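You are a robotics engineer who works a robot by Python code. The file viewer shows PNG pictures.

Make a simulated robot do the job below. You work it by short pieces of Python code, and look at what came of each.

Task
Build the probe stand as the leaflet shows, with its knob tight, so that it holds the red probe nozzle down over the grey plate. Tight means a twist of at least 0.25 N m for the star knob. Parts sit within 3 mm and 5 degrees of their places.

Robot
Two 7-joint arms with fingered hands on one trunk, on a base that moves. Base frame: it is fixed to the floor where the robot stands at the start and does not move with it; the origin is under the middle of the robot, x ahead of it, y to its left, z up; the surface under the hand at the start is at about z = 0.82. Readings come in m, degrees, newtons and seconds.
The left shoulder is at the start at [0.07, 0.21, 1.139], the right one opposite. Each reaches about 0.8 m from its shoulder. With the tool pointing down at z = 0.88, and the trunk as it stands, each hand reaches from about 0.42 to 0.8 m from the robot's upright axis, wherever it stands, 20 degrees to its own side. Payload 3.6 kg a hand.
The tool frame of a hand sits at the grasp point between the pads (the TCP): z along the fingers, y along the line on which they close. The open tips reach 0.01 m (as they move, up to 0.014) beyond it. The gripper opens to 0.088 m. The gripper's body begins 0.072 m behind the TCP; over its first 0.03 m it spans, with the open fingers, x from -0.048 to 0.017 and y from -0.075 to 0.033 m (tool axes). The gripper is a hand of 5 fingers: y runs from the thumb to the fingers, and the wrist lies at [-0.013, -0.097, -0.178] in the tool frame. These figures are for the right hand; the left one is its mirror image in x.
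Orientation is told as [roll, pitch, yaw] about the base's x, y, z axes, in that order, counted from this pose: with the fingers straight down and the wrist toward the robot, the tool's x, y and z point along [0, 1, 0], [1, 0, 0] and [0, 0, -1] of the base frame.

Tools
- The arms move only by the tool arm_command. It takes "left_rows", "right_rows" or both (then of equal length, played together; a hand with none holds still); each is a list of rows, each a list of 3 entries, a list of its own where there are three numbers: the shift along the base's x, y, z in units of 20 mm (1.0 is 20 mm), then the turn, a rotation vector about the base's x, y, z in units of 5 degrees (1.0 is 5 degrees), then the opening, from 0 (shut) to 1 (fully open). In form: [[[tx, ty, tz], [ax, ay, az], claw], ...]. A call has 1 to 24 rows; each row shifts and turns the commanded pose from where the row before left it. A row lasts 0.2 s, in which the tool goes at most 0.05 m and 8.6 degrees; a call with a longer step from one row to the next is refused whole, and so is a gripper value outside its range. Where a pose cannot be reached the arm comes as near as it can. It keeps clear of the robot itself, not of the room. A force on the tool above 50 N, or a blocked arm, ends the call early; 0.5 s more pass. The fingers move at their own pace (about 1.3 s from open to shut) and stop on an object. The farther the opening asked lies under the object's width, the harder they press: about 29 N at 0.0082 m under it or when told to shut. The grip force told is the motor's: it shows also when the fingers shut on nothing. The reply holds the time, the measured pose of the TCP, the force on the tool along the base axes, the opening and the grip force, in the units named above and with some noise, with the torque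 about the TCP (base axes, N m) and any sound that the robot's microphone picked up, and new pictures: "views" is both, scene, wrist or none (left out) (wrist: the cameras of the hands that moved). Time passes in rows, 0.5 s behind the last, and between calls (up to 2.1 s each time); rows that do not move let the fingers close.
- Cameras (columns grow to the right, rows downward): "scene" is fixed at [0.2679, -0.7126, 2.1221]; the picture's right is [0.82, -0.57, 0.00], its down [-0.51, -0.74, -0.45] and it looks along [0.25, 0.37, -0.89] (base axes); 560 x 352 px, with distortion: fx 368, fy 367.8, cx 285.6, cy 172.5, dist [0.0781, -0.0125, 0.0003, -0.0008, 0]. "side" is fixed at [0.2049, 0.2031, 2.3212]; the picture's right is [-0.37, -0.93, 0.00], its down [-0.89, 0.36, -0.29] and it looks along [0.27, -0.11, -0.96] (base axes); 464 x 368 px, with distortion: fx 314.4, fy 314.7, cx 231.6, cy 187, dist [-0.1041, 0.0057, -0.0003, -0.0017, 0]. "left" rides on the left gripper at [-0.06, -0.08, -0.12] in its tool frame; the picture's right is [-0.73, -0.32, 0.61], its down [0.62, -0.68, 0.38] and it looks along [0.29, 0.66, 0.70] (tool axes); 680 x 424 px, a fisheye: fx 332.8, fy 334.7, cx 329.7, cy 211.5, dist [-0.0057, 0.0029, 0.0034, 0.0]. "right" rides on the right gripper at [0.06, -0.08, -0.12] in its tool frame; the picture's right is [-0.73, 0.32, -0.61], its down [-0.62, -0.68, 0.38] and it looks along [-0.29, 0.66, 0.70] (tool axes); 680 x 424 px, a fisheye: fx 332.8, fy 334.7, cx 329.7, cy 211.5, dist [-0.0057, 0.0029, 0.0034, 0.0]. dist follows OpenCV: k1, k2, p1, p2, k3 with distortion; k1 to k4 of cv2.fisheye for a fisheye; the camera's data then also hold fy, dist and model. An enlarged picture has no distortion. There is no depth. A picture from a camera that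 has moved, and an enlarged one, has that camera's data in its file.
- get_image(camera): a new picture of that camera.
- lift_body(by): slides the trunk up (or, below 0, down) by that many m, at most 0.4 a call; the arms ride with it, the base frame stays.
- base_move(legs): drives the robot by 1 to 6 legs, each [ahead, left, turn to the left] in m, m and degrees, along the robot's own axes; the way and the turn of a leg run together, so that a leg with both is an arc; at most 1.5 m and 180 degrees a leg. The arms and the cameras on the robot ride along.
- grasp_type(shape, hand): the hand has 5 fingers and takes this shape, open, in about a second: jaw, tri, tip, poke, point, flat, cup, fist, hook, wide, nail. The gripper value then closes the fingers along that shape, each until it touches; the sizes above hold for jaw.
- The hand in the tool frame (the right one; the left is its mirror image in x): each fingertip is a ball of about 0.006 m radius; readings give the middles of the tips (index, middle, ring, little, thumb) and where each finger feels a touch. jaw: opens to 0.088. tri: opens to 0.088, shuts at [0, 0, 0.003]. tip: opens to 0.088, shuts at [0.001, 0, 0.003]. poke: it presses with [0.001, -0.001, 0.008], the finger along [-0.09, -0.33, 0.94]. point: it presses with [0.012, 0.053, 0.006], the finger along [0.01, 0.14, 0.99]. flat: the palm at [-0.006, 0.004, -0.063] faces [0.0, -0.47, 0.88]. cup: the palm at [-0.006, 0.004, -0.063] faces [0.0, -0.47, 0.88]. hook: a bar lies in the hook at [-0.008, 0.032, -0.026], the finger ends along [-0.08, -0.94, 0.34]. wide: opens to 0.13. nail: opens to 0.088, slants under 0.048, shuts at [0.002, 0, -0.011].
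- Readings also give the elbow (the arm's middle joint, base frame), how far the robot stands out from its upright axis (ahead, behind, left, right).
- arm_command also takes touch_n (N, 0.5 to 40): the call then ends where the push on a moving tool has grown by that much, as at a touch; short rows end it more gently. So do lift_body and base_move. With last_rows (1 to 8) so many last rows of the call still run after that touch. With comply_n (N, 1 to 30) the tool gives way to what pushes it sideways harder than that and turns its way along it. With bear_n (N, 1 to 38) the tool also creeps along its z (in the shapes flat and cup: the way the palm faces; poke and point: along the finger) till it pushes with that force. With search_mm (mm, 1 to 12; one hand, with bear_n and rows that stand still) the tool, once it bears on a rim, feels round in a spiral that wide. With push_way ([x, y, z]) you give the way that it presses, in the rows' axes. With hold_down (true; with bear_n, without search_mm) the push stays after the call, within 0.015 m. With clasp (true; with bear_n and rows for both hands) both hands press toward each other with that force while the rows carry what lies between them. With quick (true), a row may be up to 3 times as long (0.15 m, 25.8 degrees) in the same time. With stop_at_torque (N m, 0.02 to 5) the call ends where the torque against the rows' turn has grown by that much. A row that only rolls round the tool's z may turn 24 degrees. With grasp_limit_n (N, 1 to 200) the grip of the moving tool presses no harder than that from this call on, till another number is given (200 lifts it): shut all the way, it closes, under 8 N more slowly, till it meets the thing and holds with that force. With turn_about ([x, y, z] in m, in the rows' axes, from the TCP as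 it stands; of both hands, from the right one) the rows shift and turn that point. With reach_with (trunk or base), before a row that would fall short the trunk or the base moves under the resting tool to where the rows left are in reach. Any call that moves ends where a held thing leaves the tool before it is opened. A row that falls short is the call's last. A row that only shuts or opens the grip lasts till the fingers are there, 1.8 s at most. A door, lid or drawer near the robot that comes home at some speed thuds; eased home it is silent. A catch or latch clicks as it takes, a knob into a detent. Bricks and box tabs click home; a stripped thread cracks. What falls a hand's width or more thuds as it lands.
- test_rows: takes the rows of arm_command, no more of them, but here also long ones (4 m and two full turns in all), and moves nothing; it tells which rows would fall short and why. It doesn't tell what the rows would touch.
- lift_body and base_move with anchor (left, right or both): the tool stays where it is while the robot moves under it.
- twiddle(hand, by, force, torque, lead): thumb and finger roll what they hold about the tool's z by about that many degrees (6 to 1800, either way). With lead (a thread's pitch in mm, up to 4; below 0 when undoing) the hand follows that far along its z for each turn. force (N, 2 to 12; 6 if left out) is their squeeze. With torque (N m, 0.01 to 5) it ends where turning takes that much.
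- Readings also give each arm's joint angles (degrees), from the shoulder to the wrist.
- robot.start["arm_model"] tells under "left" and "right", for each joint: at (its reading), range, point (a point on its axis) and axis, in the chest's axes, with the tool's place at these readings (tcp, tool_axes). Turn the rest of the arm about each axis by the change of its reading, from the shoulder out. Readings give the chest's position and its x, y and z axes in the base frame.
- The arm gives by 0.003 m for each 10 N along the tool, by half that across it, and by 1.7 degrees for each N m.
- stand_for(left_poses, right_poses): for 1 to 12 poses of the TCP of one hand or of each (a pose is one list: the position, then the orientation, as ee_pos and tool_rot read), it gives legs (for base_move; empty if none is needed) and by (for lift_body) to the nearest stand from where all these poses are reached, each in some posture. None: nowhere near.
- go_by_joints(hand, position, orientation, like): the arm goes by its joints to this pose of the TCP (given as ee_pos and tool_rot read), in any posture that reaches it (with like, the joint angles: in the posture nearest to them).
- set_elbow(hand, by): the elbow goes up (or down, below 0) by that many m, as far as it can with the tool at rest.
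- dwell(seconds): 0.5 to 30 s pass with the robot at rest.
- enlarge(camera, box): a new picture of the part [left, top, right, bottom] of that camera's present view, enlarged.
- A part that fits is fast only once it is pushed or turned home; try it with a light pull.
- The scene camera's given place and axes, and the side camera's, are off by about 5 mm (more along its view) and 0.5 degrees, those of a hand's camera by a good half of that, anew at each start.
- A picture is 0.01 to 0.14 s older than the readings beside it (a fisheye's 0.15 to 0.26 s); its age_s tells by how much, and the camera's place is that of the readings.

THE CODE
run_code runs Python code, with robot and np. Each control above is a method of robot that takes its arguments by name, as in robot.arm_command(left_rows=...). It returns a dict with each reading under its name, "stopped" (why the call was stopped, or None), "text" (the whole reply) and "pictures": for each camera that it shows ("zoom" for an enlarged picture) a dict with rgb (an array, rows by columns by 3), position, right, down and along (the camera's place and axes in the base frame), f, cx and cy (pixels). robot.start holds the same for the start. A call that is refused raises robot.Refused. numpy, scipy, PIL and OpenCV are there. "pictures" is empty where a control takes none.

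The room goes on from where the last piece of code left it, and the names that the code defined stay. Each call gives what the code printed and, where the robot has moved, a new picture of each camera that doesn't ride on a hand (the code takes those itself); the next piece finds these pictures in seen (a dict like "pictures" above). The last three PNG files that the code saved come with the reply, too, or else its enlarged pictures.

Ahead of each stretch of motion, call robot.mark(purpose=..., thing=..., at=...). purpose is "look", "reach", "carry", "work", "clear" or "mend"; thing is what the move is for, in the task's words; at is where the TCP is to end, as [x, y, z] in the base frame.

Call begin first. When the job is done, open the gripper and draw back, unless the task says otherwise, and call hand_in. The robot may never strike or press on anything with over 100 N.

Request:
begin()

```text
The code runs in /workdir/runs/start0.
clock: 0.0
left_ee_pos: [0.5121, 0.2456, 1.1901]
left_tool_rot: [-0.1, 0.1, 0.2]
left_force: [0.3, -0.2, -0.5]
left_torque: [0.0, 0.0, 0.01]
left_opening: 0.0874
left_grasp_force: 0.0
left_shape: jaw
left_fingertips: [[-0.0057, 0.0491, 0.0022], [0.0088, 0.0498, 0.0027], [0.0224, 0.0497, -0.0009], [0.0362, 0.0477, -0.0155], [-0.0002, -0.0494, 0.0018]]
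left_joint angles: [135.6, 55.9, -105.2, 103.8, 92.7, -81.0, 47.2]
left_elbow: [0.2103, 0.4466, 1.2739]
right_ee_pos: [0.5545, -0.1265, 1.1381]
right_tool_rot: [0.0, 0.2, 0.0]
right_force: [0.7, -0.3, 0.1]
right_torque: [0.0, -0.04, -0.06]
right_opening: 0.0876
right_grasp_force: 0.0
right_shape: jaw
right_fingertips: [[0.0052, 0.0494, 0.0021], [-0.0093, 0.0502, 0.0039], [-0.0233, 0.0504, -0.0004], [-0.0359, 0.0483, -0.016], [-0.0005, -0.0497, 0.0012]]
right_joint angles: [118.7, 38.7, -95.2, 100.1, 81.6, -80.9, 62.3]
right_elbow: [0.2945, -0.3812, 1.2609]
trunk travel left (down, up): [-0.675, 0.265]
robot x, y, heading: [0.0007, -0.0008, -0.0]
stands out: [0.618, 0.267, 0.521, 0.445]
chest position: [0.0024, 0.0003, 1.139]
chest axes: [[1.0, 0.0, -0.0028], [0.0, 1.0, -0.0004], [0.0028, 0.0004, 1.0]]
at 0 s; pictures: scene, side
```

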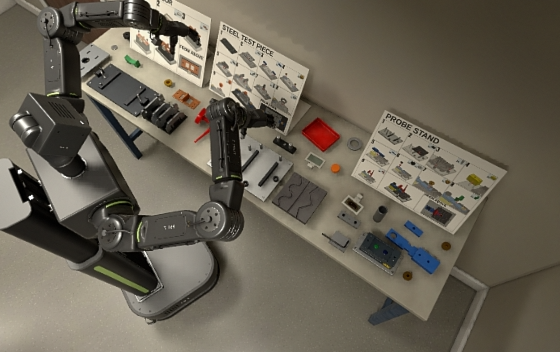

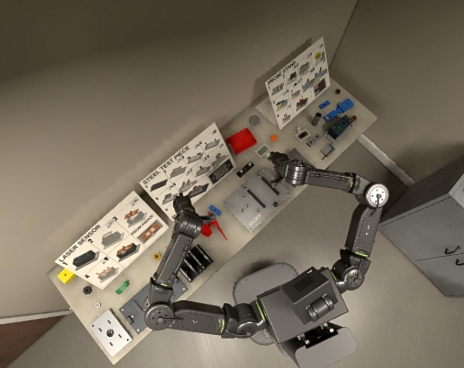

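```python
from PIL import Image
def save(p,name):
    Image.fromarray(p['rgb']).save(name)
r=robot.enlarge(camera='scene',box=[345,100,515,240]); z1=r['pictures']['zoom']; print(z1['rgb'].shape); 
r=robot.enlarge(camera='scene',box=[300,170,470,310]); z2=r['pictures']['zoom']
r=robot.enlarge(camera='scene',box=[180,100,380,240]); z3=r['pictures']['zoom']
print({k:v for k,v in z1.items() if k!='rgb'})
print(robot.start.keys())
print(robot.start['arm_model'])
```

```text
(350, 560, 3)
{'position': array([ 0.2679, -0.7126,  2.1221]), 'right': array([ 0.8242, -0.5663,  0.    ]), 'down': array([-0.5067, -0.7374, -0.4465]), 'along': array([ 0.2529,  0.368 , -0.8948]), 'f': 924.1, 'cx': -75.2, 'cy': 181.2, 'age_s': 0.039}
dict_keys(['stopped', 'text', 'clock', 'left_ee_pos', 'left_tool_rot', 'left_force', 'left_torque', 'left_opening', 'left_grasp_force', 'left_shape', 'left_fingertips', 'left_joint angles', 'left_elbow', 'right_ee_pos', 'right_tool_rot', 'right_force', 'right_torque', 'right_opening', 'right_grasp_force', 'right_shape', 'right_fingertips', 'right_joint angles', 'right_elbow', 'trunk travel left (down, up)', 'robot x, y, heading', 'stands out', 'chest position', 'chest axes', 'pictures', 'arm_model'])
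{'left': {'at': [135.57, 55.91, -105.2, 103.78, 92.69, -80.97, 47.18], 'range': [[-66.0, 170.0], [-23.0, 147.0], [-147.0, 147.0], [2.0, 144.0], [-164.0, 164.0], [-81.0, 81.0], [-172.0, 172.0]], 'point': [[0.0668, 0.1419, 0.0004], [0.0668, 0.2098, 0.0004], [0.1028, 0.286, 0.0374], [0.2086, 0.448, 0.135], [0.2836, 0.4003, 0.1753], [0.4085, 0.2572, 0.2312], [0.4418, 0.2573, 0.1874]], 'axis': [[0.0, -1.0, -0.0004], [-0.716, -0.0003, 0.6981], [-0.3913, -0.8279, -0.4017], [0.5394, 0.1473, -0.8291], [-0.6309, 0.7227, -0.2821], [-0.5824, -0.6814, -0.4433], [-0.6053, -0.0005, 0.796]], 'slides': [False, False, False, False, False, False, False], 'tcp': [0.5062, 0.2447, 0.0538], 'tool_axes': [[-0.0022, 1.0, -0.001], [1.0, 0.0022, 0.0044], [0.0044, -0.001, -1.0]]}, 'right': {'at': [118.74, 38.74, -95.23, 100.06, 81.63, -80.94, 62.33], 'range': [[-66.0, 170.0], [-23.0, 147.0], [-147.0, 147.0], [2.0, 144.0], [-164.0, 164.0], [-81.0, 81.0], [-172.0, 172.0]], 'point': [[0.0668, -0.1429, 0.0003], [0.0668, -0.2108, 0.0002], [0.1297, -0.2684, 0.0349], [0.2935, -0.3802, 0.1222], [0.359, -0.3127, 0.1484], [0.4504, -0.1396, 0.1785], [0.4837, -0.1397, 0.1348]], 'axis': [[0.0, -1.0, -0.0004], [0.4832, 0.0004, -0.8755], [0.6829, -0.626, 0.3766], [-0.4312, 0.0708, 0.8995], [0.4613, 0.8741, 0.1524], [0.7044, -0.4652, 0.5361], [0.6054, -0.0006, -0.7959]], 'slides': [False, False, False, False, False, False, False], 'tcp': [0.5481, -0.1271, 0.0011], 'tool_axes': [[0.0011, 1.0, 0.0001], [1.0, -0.0011, 0.0045], [0.0045, 0.0001, -1.0]]}}
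at 0 s; pictures: 002_zoom.png, 003_zoom.png, 004_zoom.png
```

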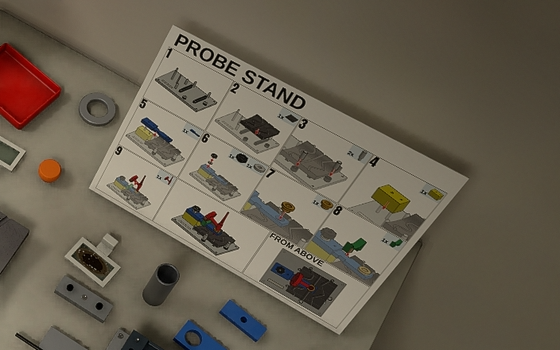

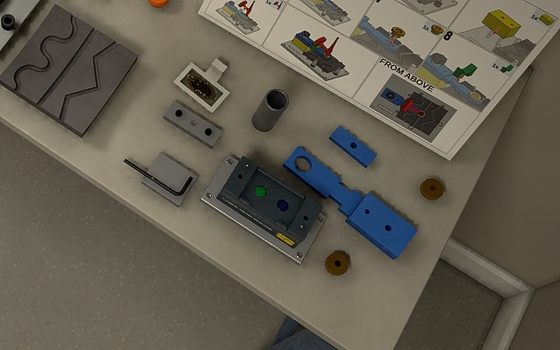

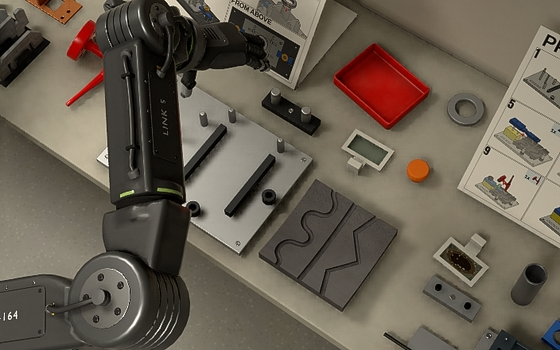

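```python
def zoom(cam,box,name=None,scale=2):
    r=robot.enlarge(camera=cam,box=list(box)); p=r['pictures']['zoom']
    if name:
        im=Image.fromarray(p['rgb']); im=im.resize((im.width*scale,im.height*scale),Image.LANCZOS); im.save(name)
    return p
zoom('scene',[365,110,445,160],'a.png')
zoom('scene',[415,130,505,190],'b.png')
zoom('scene',[348,140,428,190],'c.png')
```

```text
at 0 s; pictures: a.png, b.png, c.png
```

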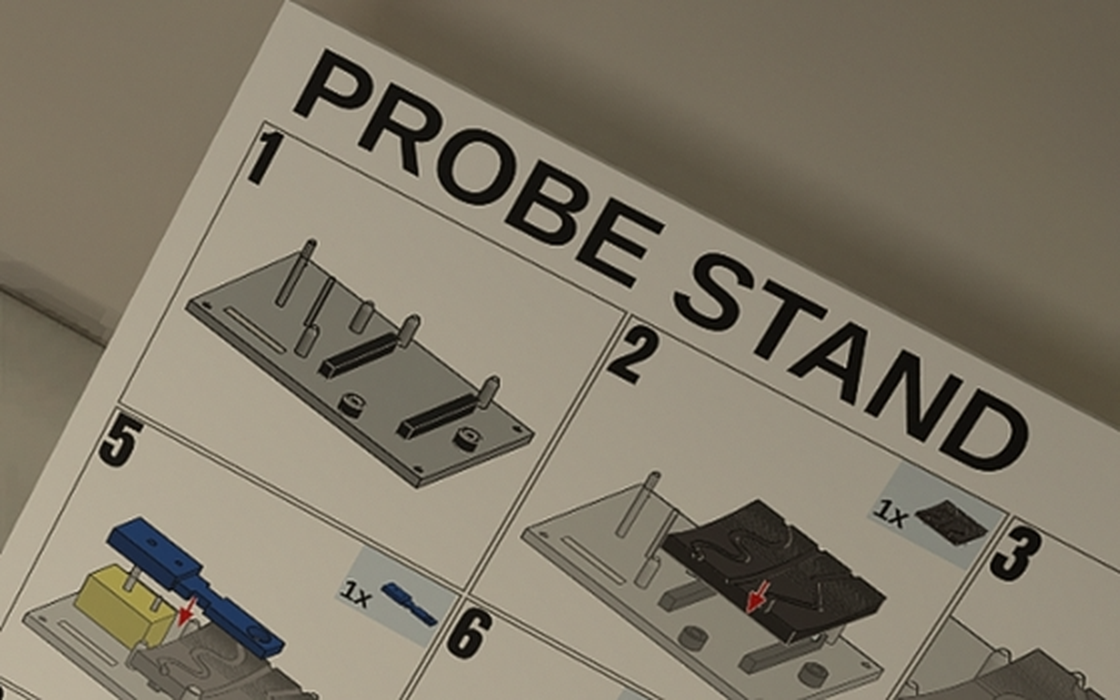

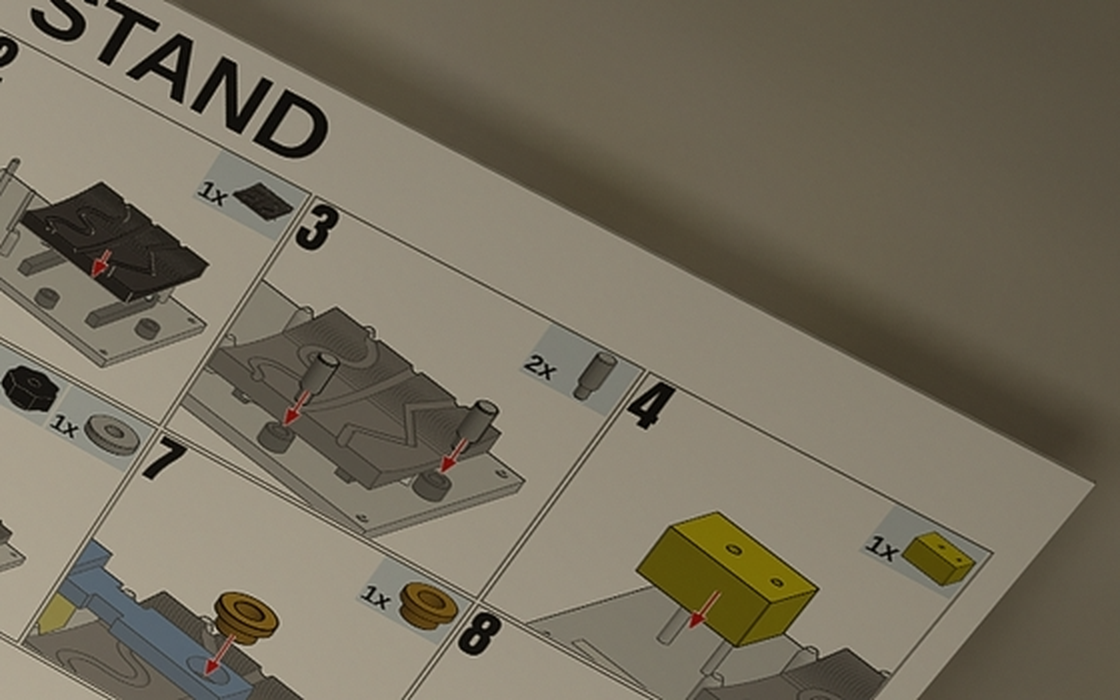

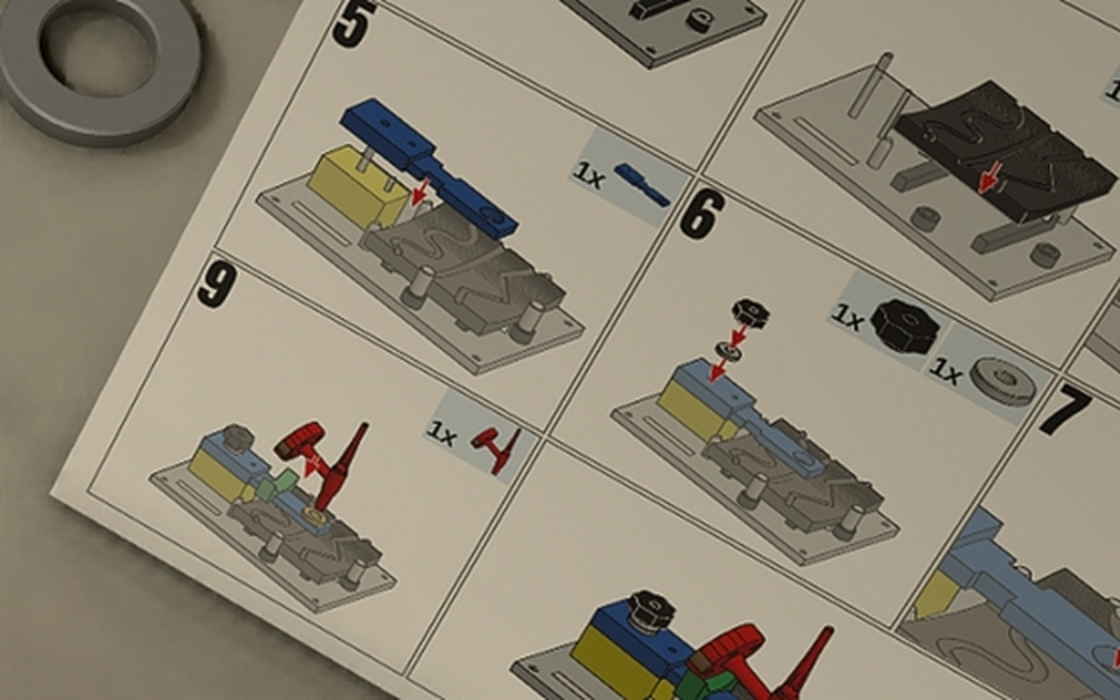

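```python
zoom('scene',[408,160,498,216],'a.png')
zoom('scene',[380,172,450,216],'b.png')
zoom('scene',[410,190,480,234],'c.png')
```

```text
at 0 s; pictures: a.png, b.png, c.png
```

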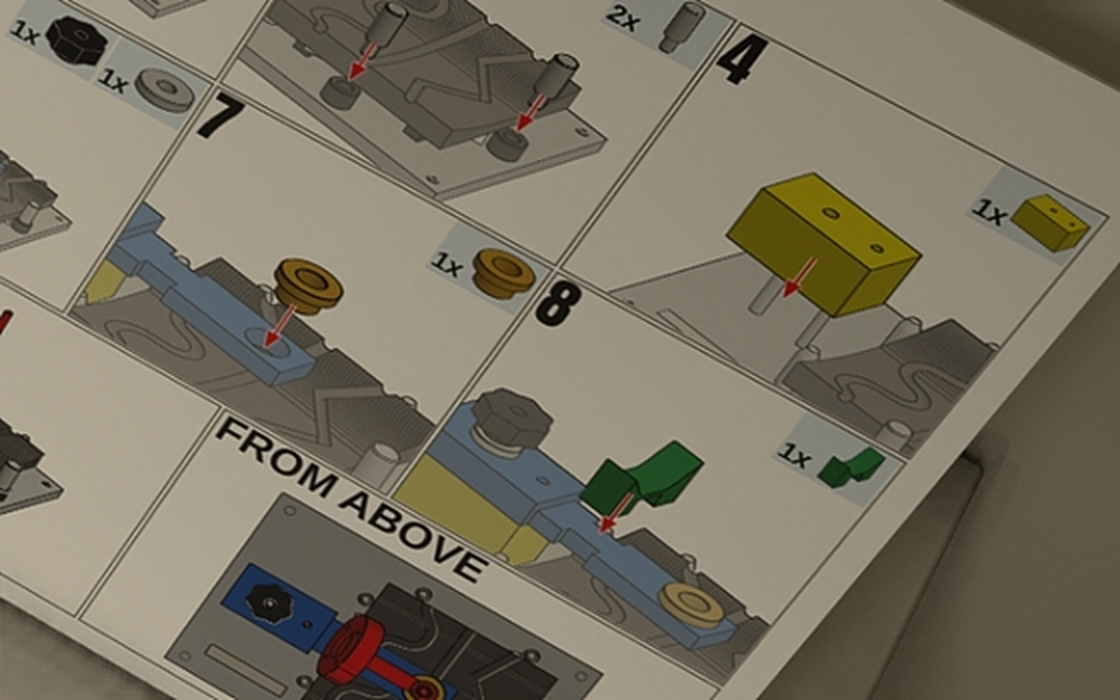

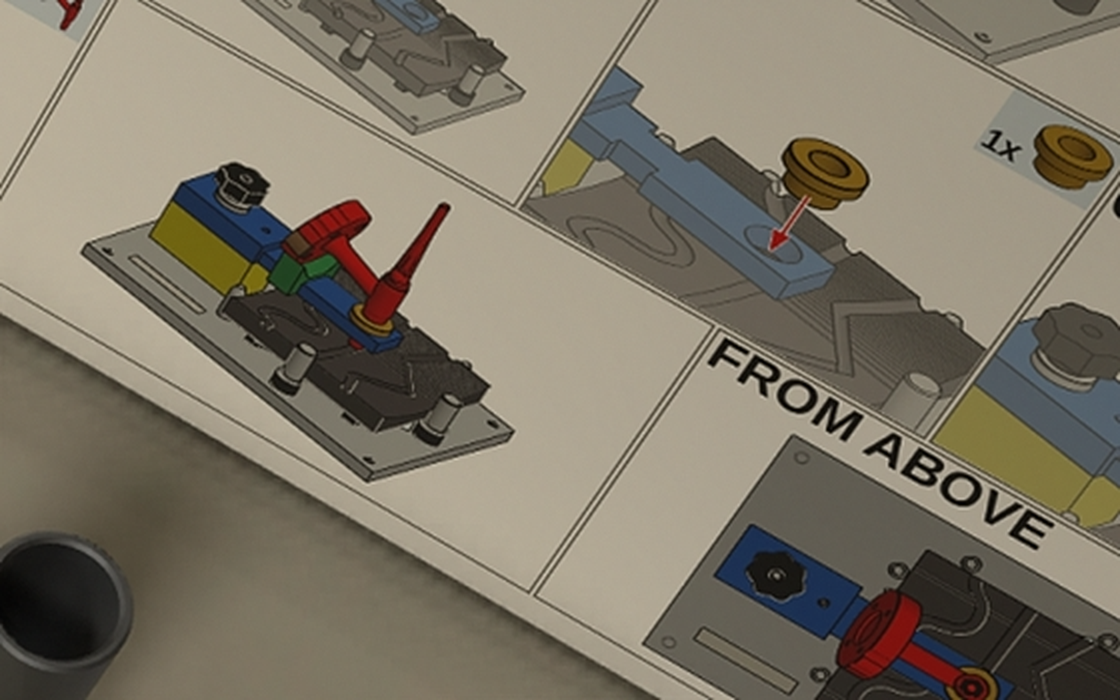

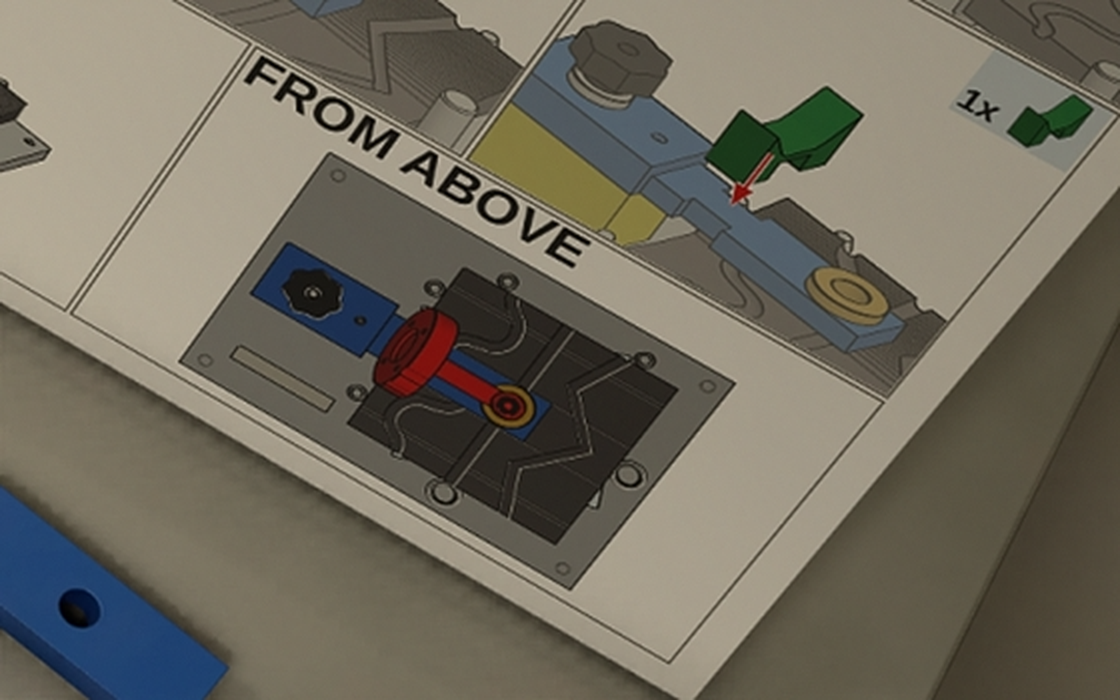

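```python
zoom('side',[40,240,200,370],'a.png')
zoom('side',[150,150,310,280],'b.png')
zoom('scene',[70,20,230,140],'c.png')
```

```text
Traceback (most recent call last):
  File "code4", line 2, in <module>
    zoom('side',[40,240,200,370],'a.png')
    ~~~~^^^^^^^^^^^^^^^^^^^^^^^^^^^^^^^^^
  File "code2", line 3, in zoom
    r=robot.enlarge(camera=cam,box=list(box)); p=r['pictures']['zoom']
Refused: 370 is not a number from 0 to 368
at 0 s; pictures: none, as the robot has not moved
```

```python
zoom('side',[40,240,200,368],'a.png')
zoom('side',[150,150,310,280],'b.png')
zoom('scene',[70,20,230,140],'c.png')
```

```text
at 0 s; pictures: a.png, b.png, c.png
```

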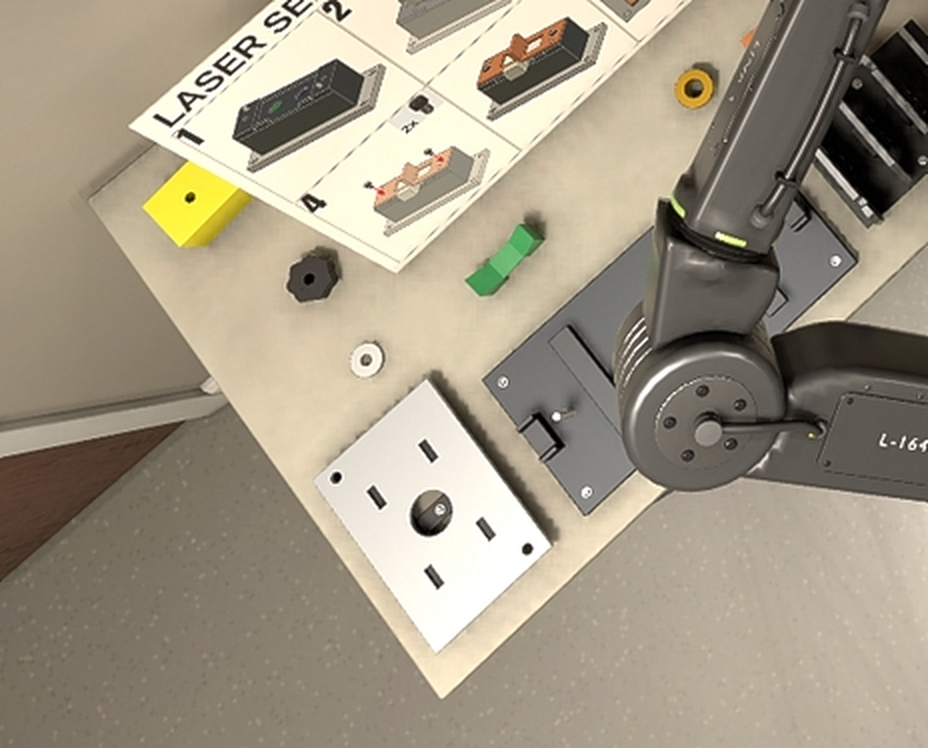

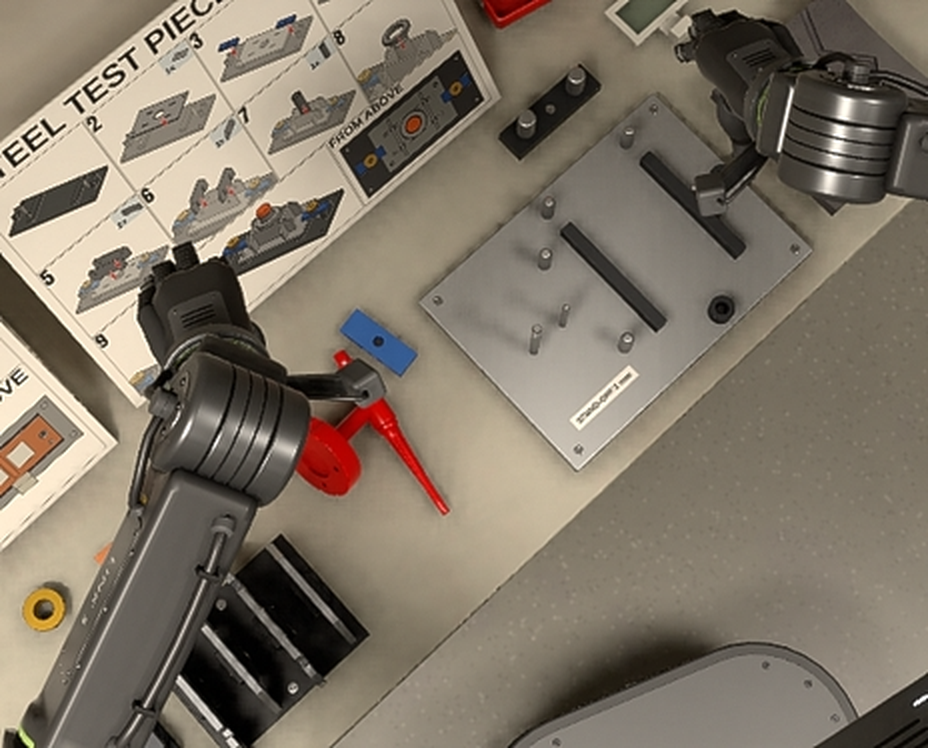

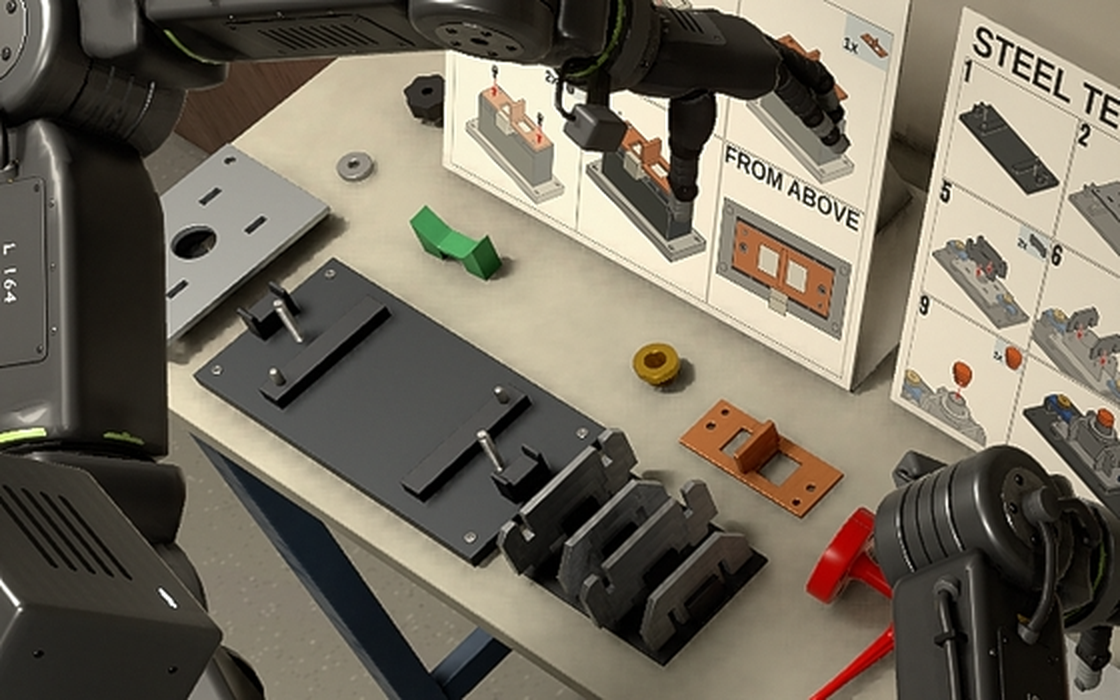

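```python
import cv2
def img(cam,name=None,scale=1.6):
    p=robot.get_image(camera=cam)['pictures'][cam]
    if name:
        im=Image.fromarray(p['rgb']); im=im.resize((int(im.width*scale),int(im.height*scale)),Image.LANCZOS); im.save(name)
    return p
pl=img('left','a.png'); pr=img('right','b.png')
print({k:v for k,v in pl.items() if k!='rgb'})
zoom('side',[250,80,400,200],'c.png')
```

```text
{'position': array([0.4323, 0.1856, 1.3094]), 'right': array([-0.3218, -0.7281, -0.6052]), 'down': array([-0.6832,  0.6211, -0.384 ]), 'along': array([ 0.6555,  0.2899, -0.6974]), 'f': 332.8, 'cx': 329.7, 'cy': 211.5, 'fy': 334.7, 'dist': array([-0.0057,  0.0029,  0.0034,  0.    ]), 'model': 'fisheye', 'age_s': 0.255}
at 0 s; pictures: a.png, b.png, c.png
```

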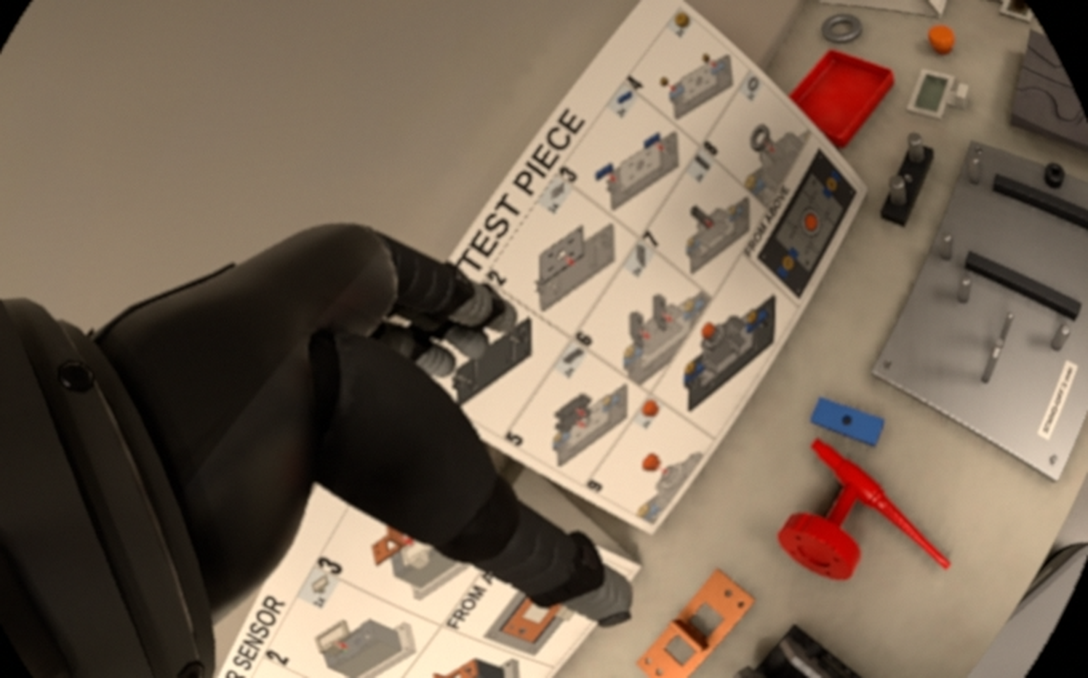

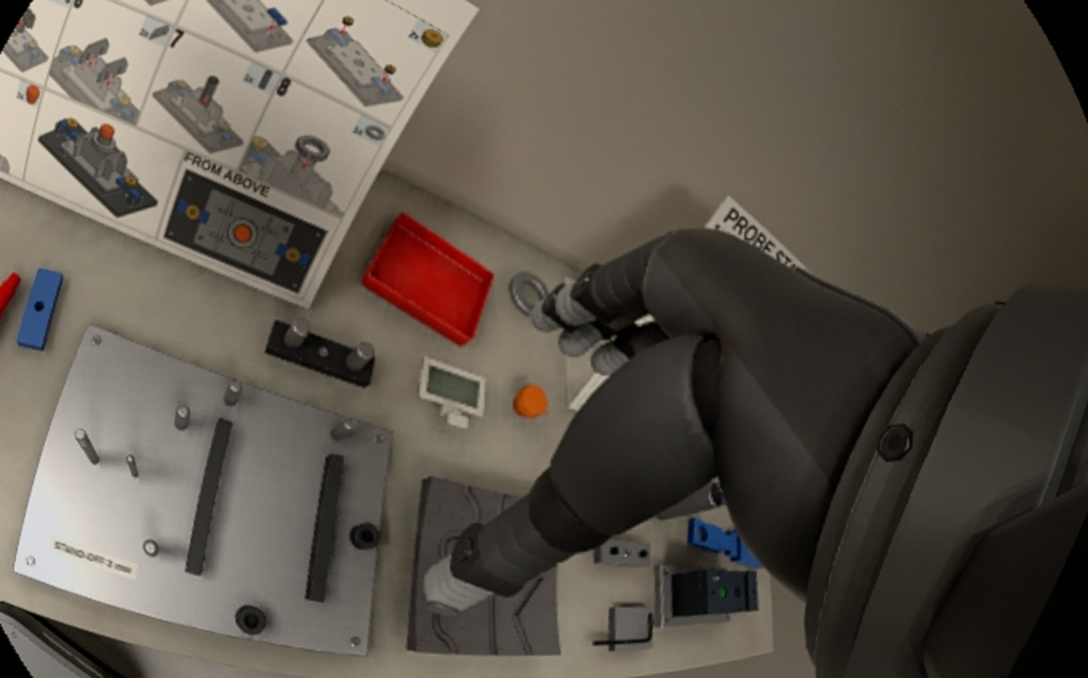

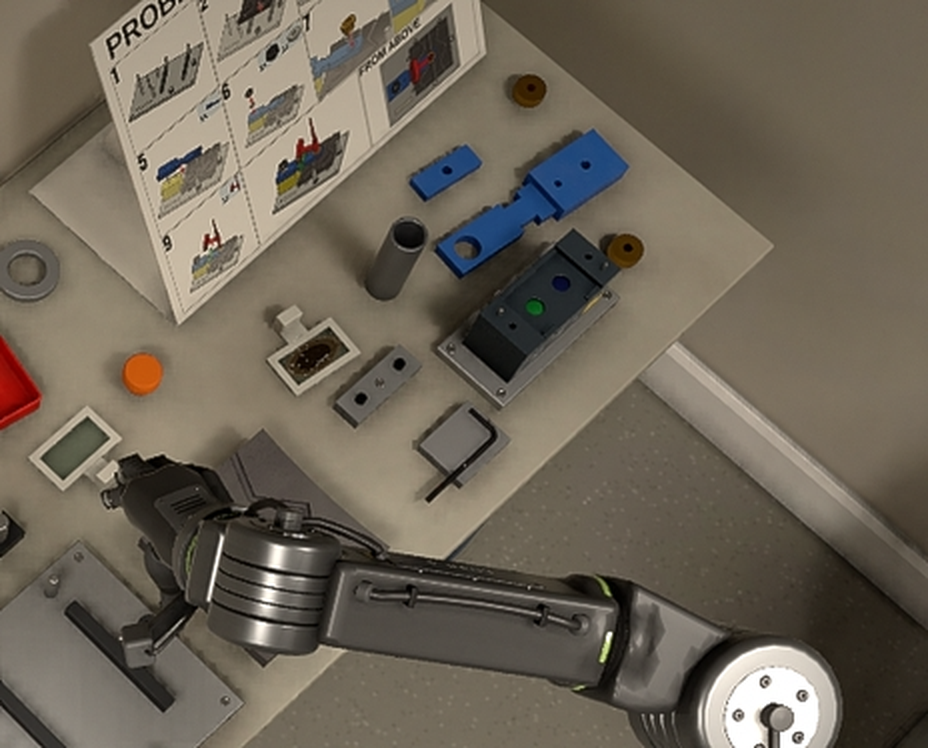

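```python
from scipy.spatial.transform import Rotation as Rot
from scipy.optimize import least_squares
from PIL import ImageDraw
np.set_printoptions(precision=4,suppress=True,linewidth=160)
def camR(p): return np.array([p['right'],p['down'],p['along']])
def proj(p,X):
    X=np.atleast_2d(np.array(X,float)); c=(X-p['position'])@camR(p).T
    fy=p.get('fy',p['f'])
    if p.get('model')=='fisheye':
        r=np.hypot(c[:,0],c[:,1]); th=np.arctan2(r,c[:,2]); k=p['dist']
        td=th*(1+k[0]*th**2+k[1]*th**4+k[2]*th**6+k[3]*th**8); s=td/np.maximum(r,1e-12)
        return np.c_[p['cx']+p['f']*c[:,0]*s,p['cy']+fy*c[:,1]*s]
    x=c[:,0]/c[:,2]; y=c[:,1]/c[:,2]
    if 'dist' in p and p['dist'] is not None:
        k1,k2,p1,p2,k3=p['dist']; r2=x*x+y*y; d=1+k1*r2+k2*r2**2+k3*r2**3
        x,y=x*d+2*p1*x*y+p2*(r2+2*x*x),y*d+p1*(r2+2*y*y)+2*p2*x*y
    return np.c_[p['cx']+p['f']*x,p['cy']+fy*y]
def ray(p,uv):
    fy=p.get('fy',p['f']); x=(uv[0]-p['cx'])/p['f']; y=(uv[1]-p['cy'])/fy
    if p.get('model')=='fisheye':
        td=np.hypot(x,y); th=td; k=p['dist']
        for _ in range(20): th=td/(1+k[0]*th**2+k[1]*th**4+k[2]*th**6+k[3]*th**8)
        d=np.array([x/td*np.sin(th),y/td*np.sin(th),np.cos(th)])
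    elif 'dist' in p and p['dist'] is not None:
        K=np.array([[p['f'],0,p['cx']],[0,fy,p['cy']],[0,0,1]])
        q=cv2.undistortPoints(np.array([[uv]],float),K,np.array(p['dist'])).ravel(); d=np.array([q[0],q[1],1])
    else: d=np.array([x,y,1])
    d=d@camR(p); return d/np.linalg.norm(d)
def onz(p,uv,z):
    d=ray(p,uv); return p['position']+d*(z-p['position'][2])/d[2]
def tri(obs):
    A=np.zeros((3,3)); b=np.zeros(3)
    for p,uv in obs:
        d=ray(p,uv); M=np.eye(3)-np.outer(d,d); A+=M; b+=M@p['position']
    X=np.linalg.solve(A,b)
    err=[np.linalg.norm(np.cross(X-p['position'],ray(p,uv))) for p,uv in obs]
    return X,np.array(err)
def ortho(p,c,size,z,res=0.0005,ang=0,name=None,grid=0.02,gain=1.0):
    # picture up = +x (turned by ang), picture left = +y
    w=int(size[0]/res); h=int(size[1]/res); a=np.radians(ang)
    ex=np.array([np.cos(a),np.sin(a)]); ey=np.array([-np.sin(a),np.cos(a)])
    U,V=np.meshgrid(np.arange(w),np.arange(h))
    P=np.array(c[:2])+((h/2-V)*res)[...,None]*ex+((w/2-U)*res)[...,None]*ey
    X=np.c_[P.reshape(-1,2),np.full(w*h,z)]
    uv=proj(p,X).reshape(h,w,2).astype(np.float32)
    o=cv2.remap(p['rgb'],uv[...,0],uv[...,1],cv2.INTER_CUBIC)
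    o=np.clip(o.astype(float)*gain,0,255).astype(np.uint8)
    im=Image.fromarray(o)
    if grid and ang==0:
        d=ImageDraw.Draw(im,'RGBA')
        for x in np.arange(np.ceil((c[0]-size[1]/2)/grid),np.floor((c[0]+size[1]/2)/grid)+1)*grid:
            v=h/2-(x-c[0])/res; d.line([(0,v),(w,v)],fill=(0,255,255,60)); d.text((2,v-10),'%.3f'%x,fill=(0,255,255,255))
        for y in np.arange(np.ceil((c[1]-size[0]/2)/grid),np.floor((c[1]+size[0]/2)/grid)+1)*grid:
            u=w/2-(y-c[1])/res; d.line([(u,0),(u,h)],fill=(0,255,255,60)); d.text((u+2,2),'%.3f'%y,fill=(0,255,255,255))
    if name: im.save(name)
    return im
S0=img('scene'); D0=img('side')
print({k:v for k,v in S0.items() if k!='rgb'})
ortho(S0,[0.65,0.1],[2.0,1.0],0.82,res=0.0015,name='a.png',grid=0.1)
ortho(D0,[0.65,0.1],[2.0,1.0],0.82,res=0.0015,name='b.png',grid=0.1)
```

```text
{'position': array([ 0.2679, -0.7126,  2.1221]), 'right': array([ 0.8242, -0.5663,  0.    ]), 'down': array([-0.5067, -0.7374, -0.4465]), 'along': array([ 0.2529,  0.368 , -0.8948]), 'f': 368.0, 'cx': 285.6, 'cy': 172.5, 'fy': 367.8, 'dist': array([ 0.0781, -0.0125,  0.0003, -0.0008,  0.    ]), 'model': 'radial', 'age_s': 0.039}
at 0 s; pictures: a.png, b.png
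```

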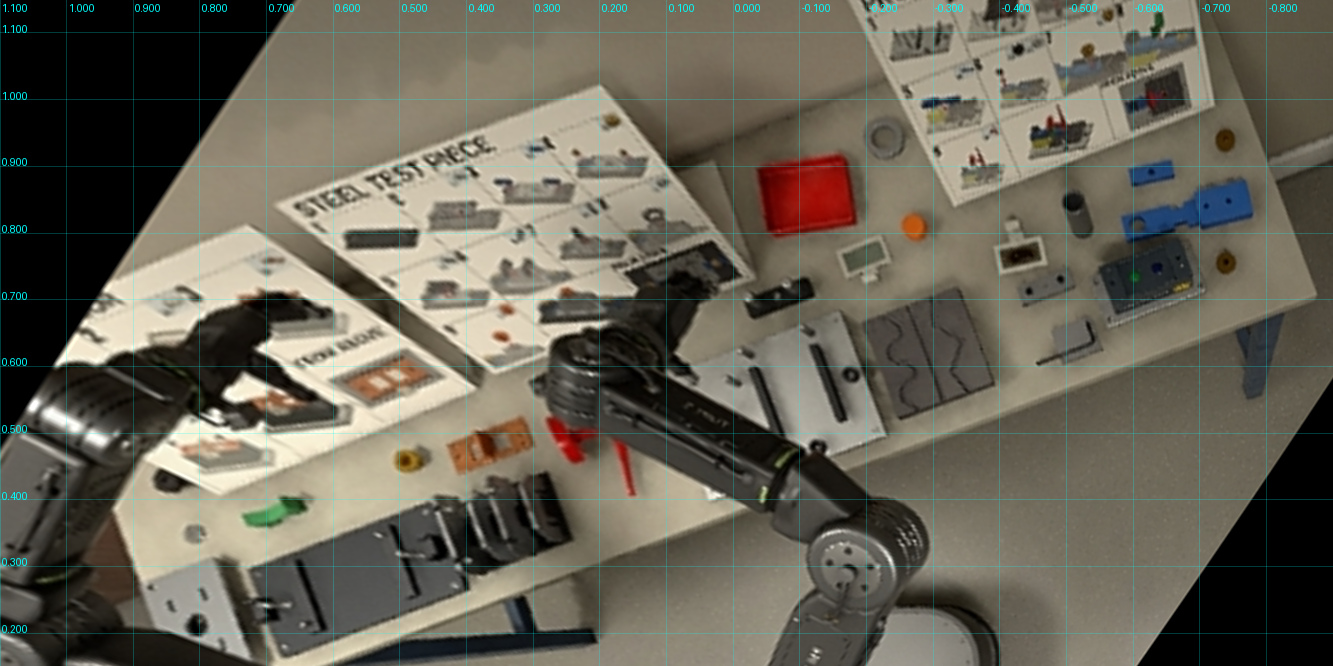

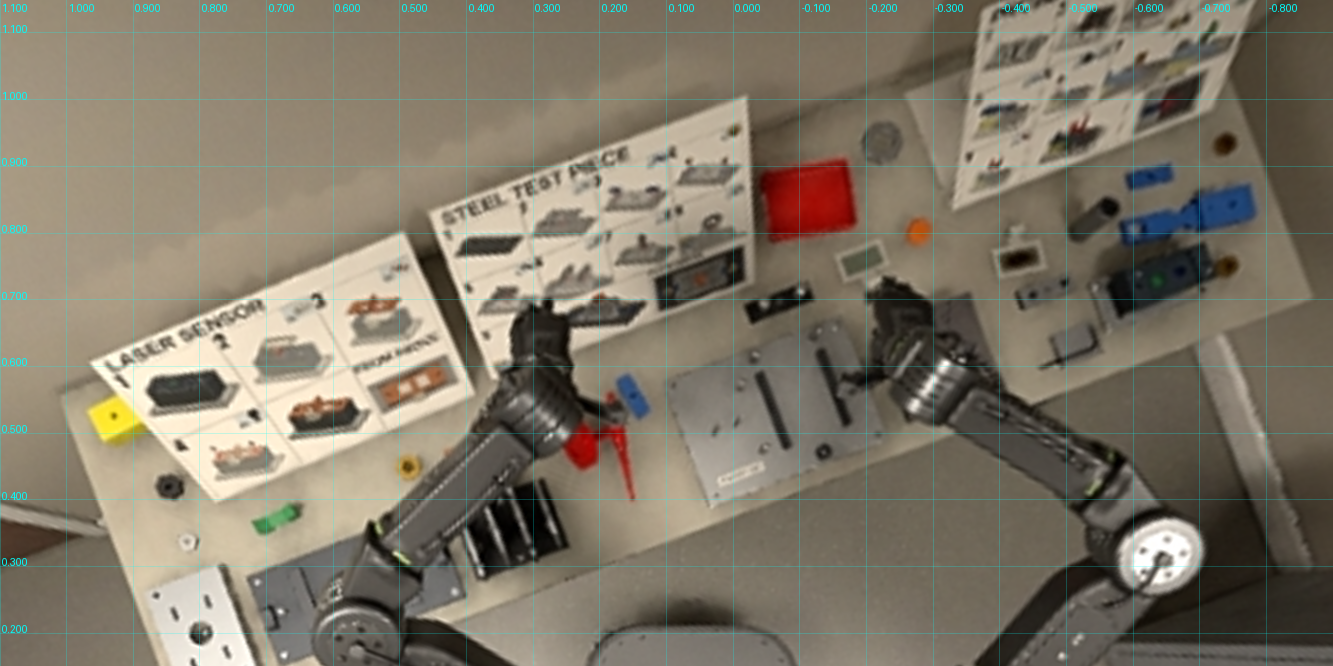

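```python
def zoomat(cam,X,half,name=None,scale=2,base=None):
    p=base if base is not None else img(cam)
    u,v=proj(p,X)[0]; H,W=p['rgb'].shape[:2]
    hw=half; hh=half*H/W
    l=min(max(u-hw,0),W-2*hw); t=min(max(v-hh,0),H-2*hh)
    return zoom(cam,[float(l),float(t),float(l+2*hw),float(t+2*hh)],name,scale)
a=zoomat('scene',[0.615,-0.295,0.83],46,'a.png')
b=zoomat('right',[0.615,-0.295,0.83],90,'b.png')
c=zoomat('left',[0.615,-0.295,0.83],70,'c.png')
for q in (a,b,c): print({k:v for k,v in q.items() if k!='rgb'}, q['rgb'].shape)
```

```text
{'position': array([ 0.2679, -0.7126,  2.1221]), 'right': array([ 0.8242, -0.5663,  0.    ]), 'down': array([-0.5067, -0.7374, -0.4465]), 'along': array([ 0.2529,  0.368 , -0.8948]), 'f': 2229.2, 'cx': 200.7, 'cy': 26.7, 'age_s': 0.039} (350, 560, 3)
{'position': array([ 0.4753, -0.0651,  1.2566]), 'right': array([ 0.3226, -0.7268,  0.6065]), 'down': array([-0.6823, -0.6226, -0.3832]), 'along': array([ 0.6561, -0.2902, -0.6966]), 'f': 1054.8, 'cx': 465.9, 'cy': -186.3, 'age_s': 0.239} (680, 680, 3)
{'position': array([0.4323, 0.1856, 1.3094]), 'right': array([-0.3218, -0.7281, -0.6052]), 'down': array([-0.6832,  0.6211, -0.384 ]), 'along': array([ 0.6555,  0.2899, -0.6974]), 'f': 379.2, 'cx': -133.5, 'cy': 813.2, 'age_s': 0.255} (680, 680, 3)
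at 0 s; pictures: a.png, b.png, c.png
```

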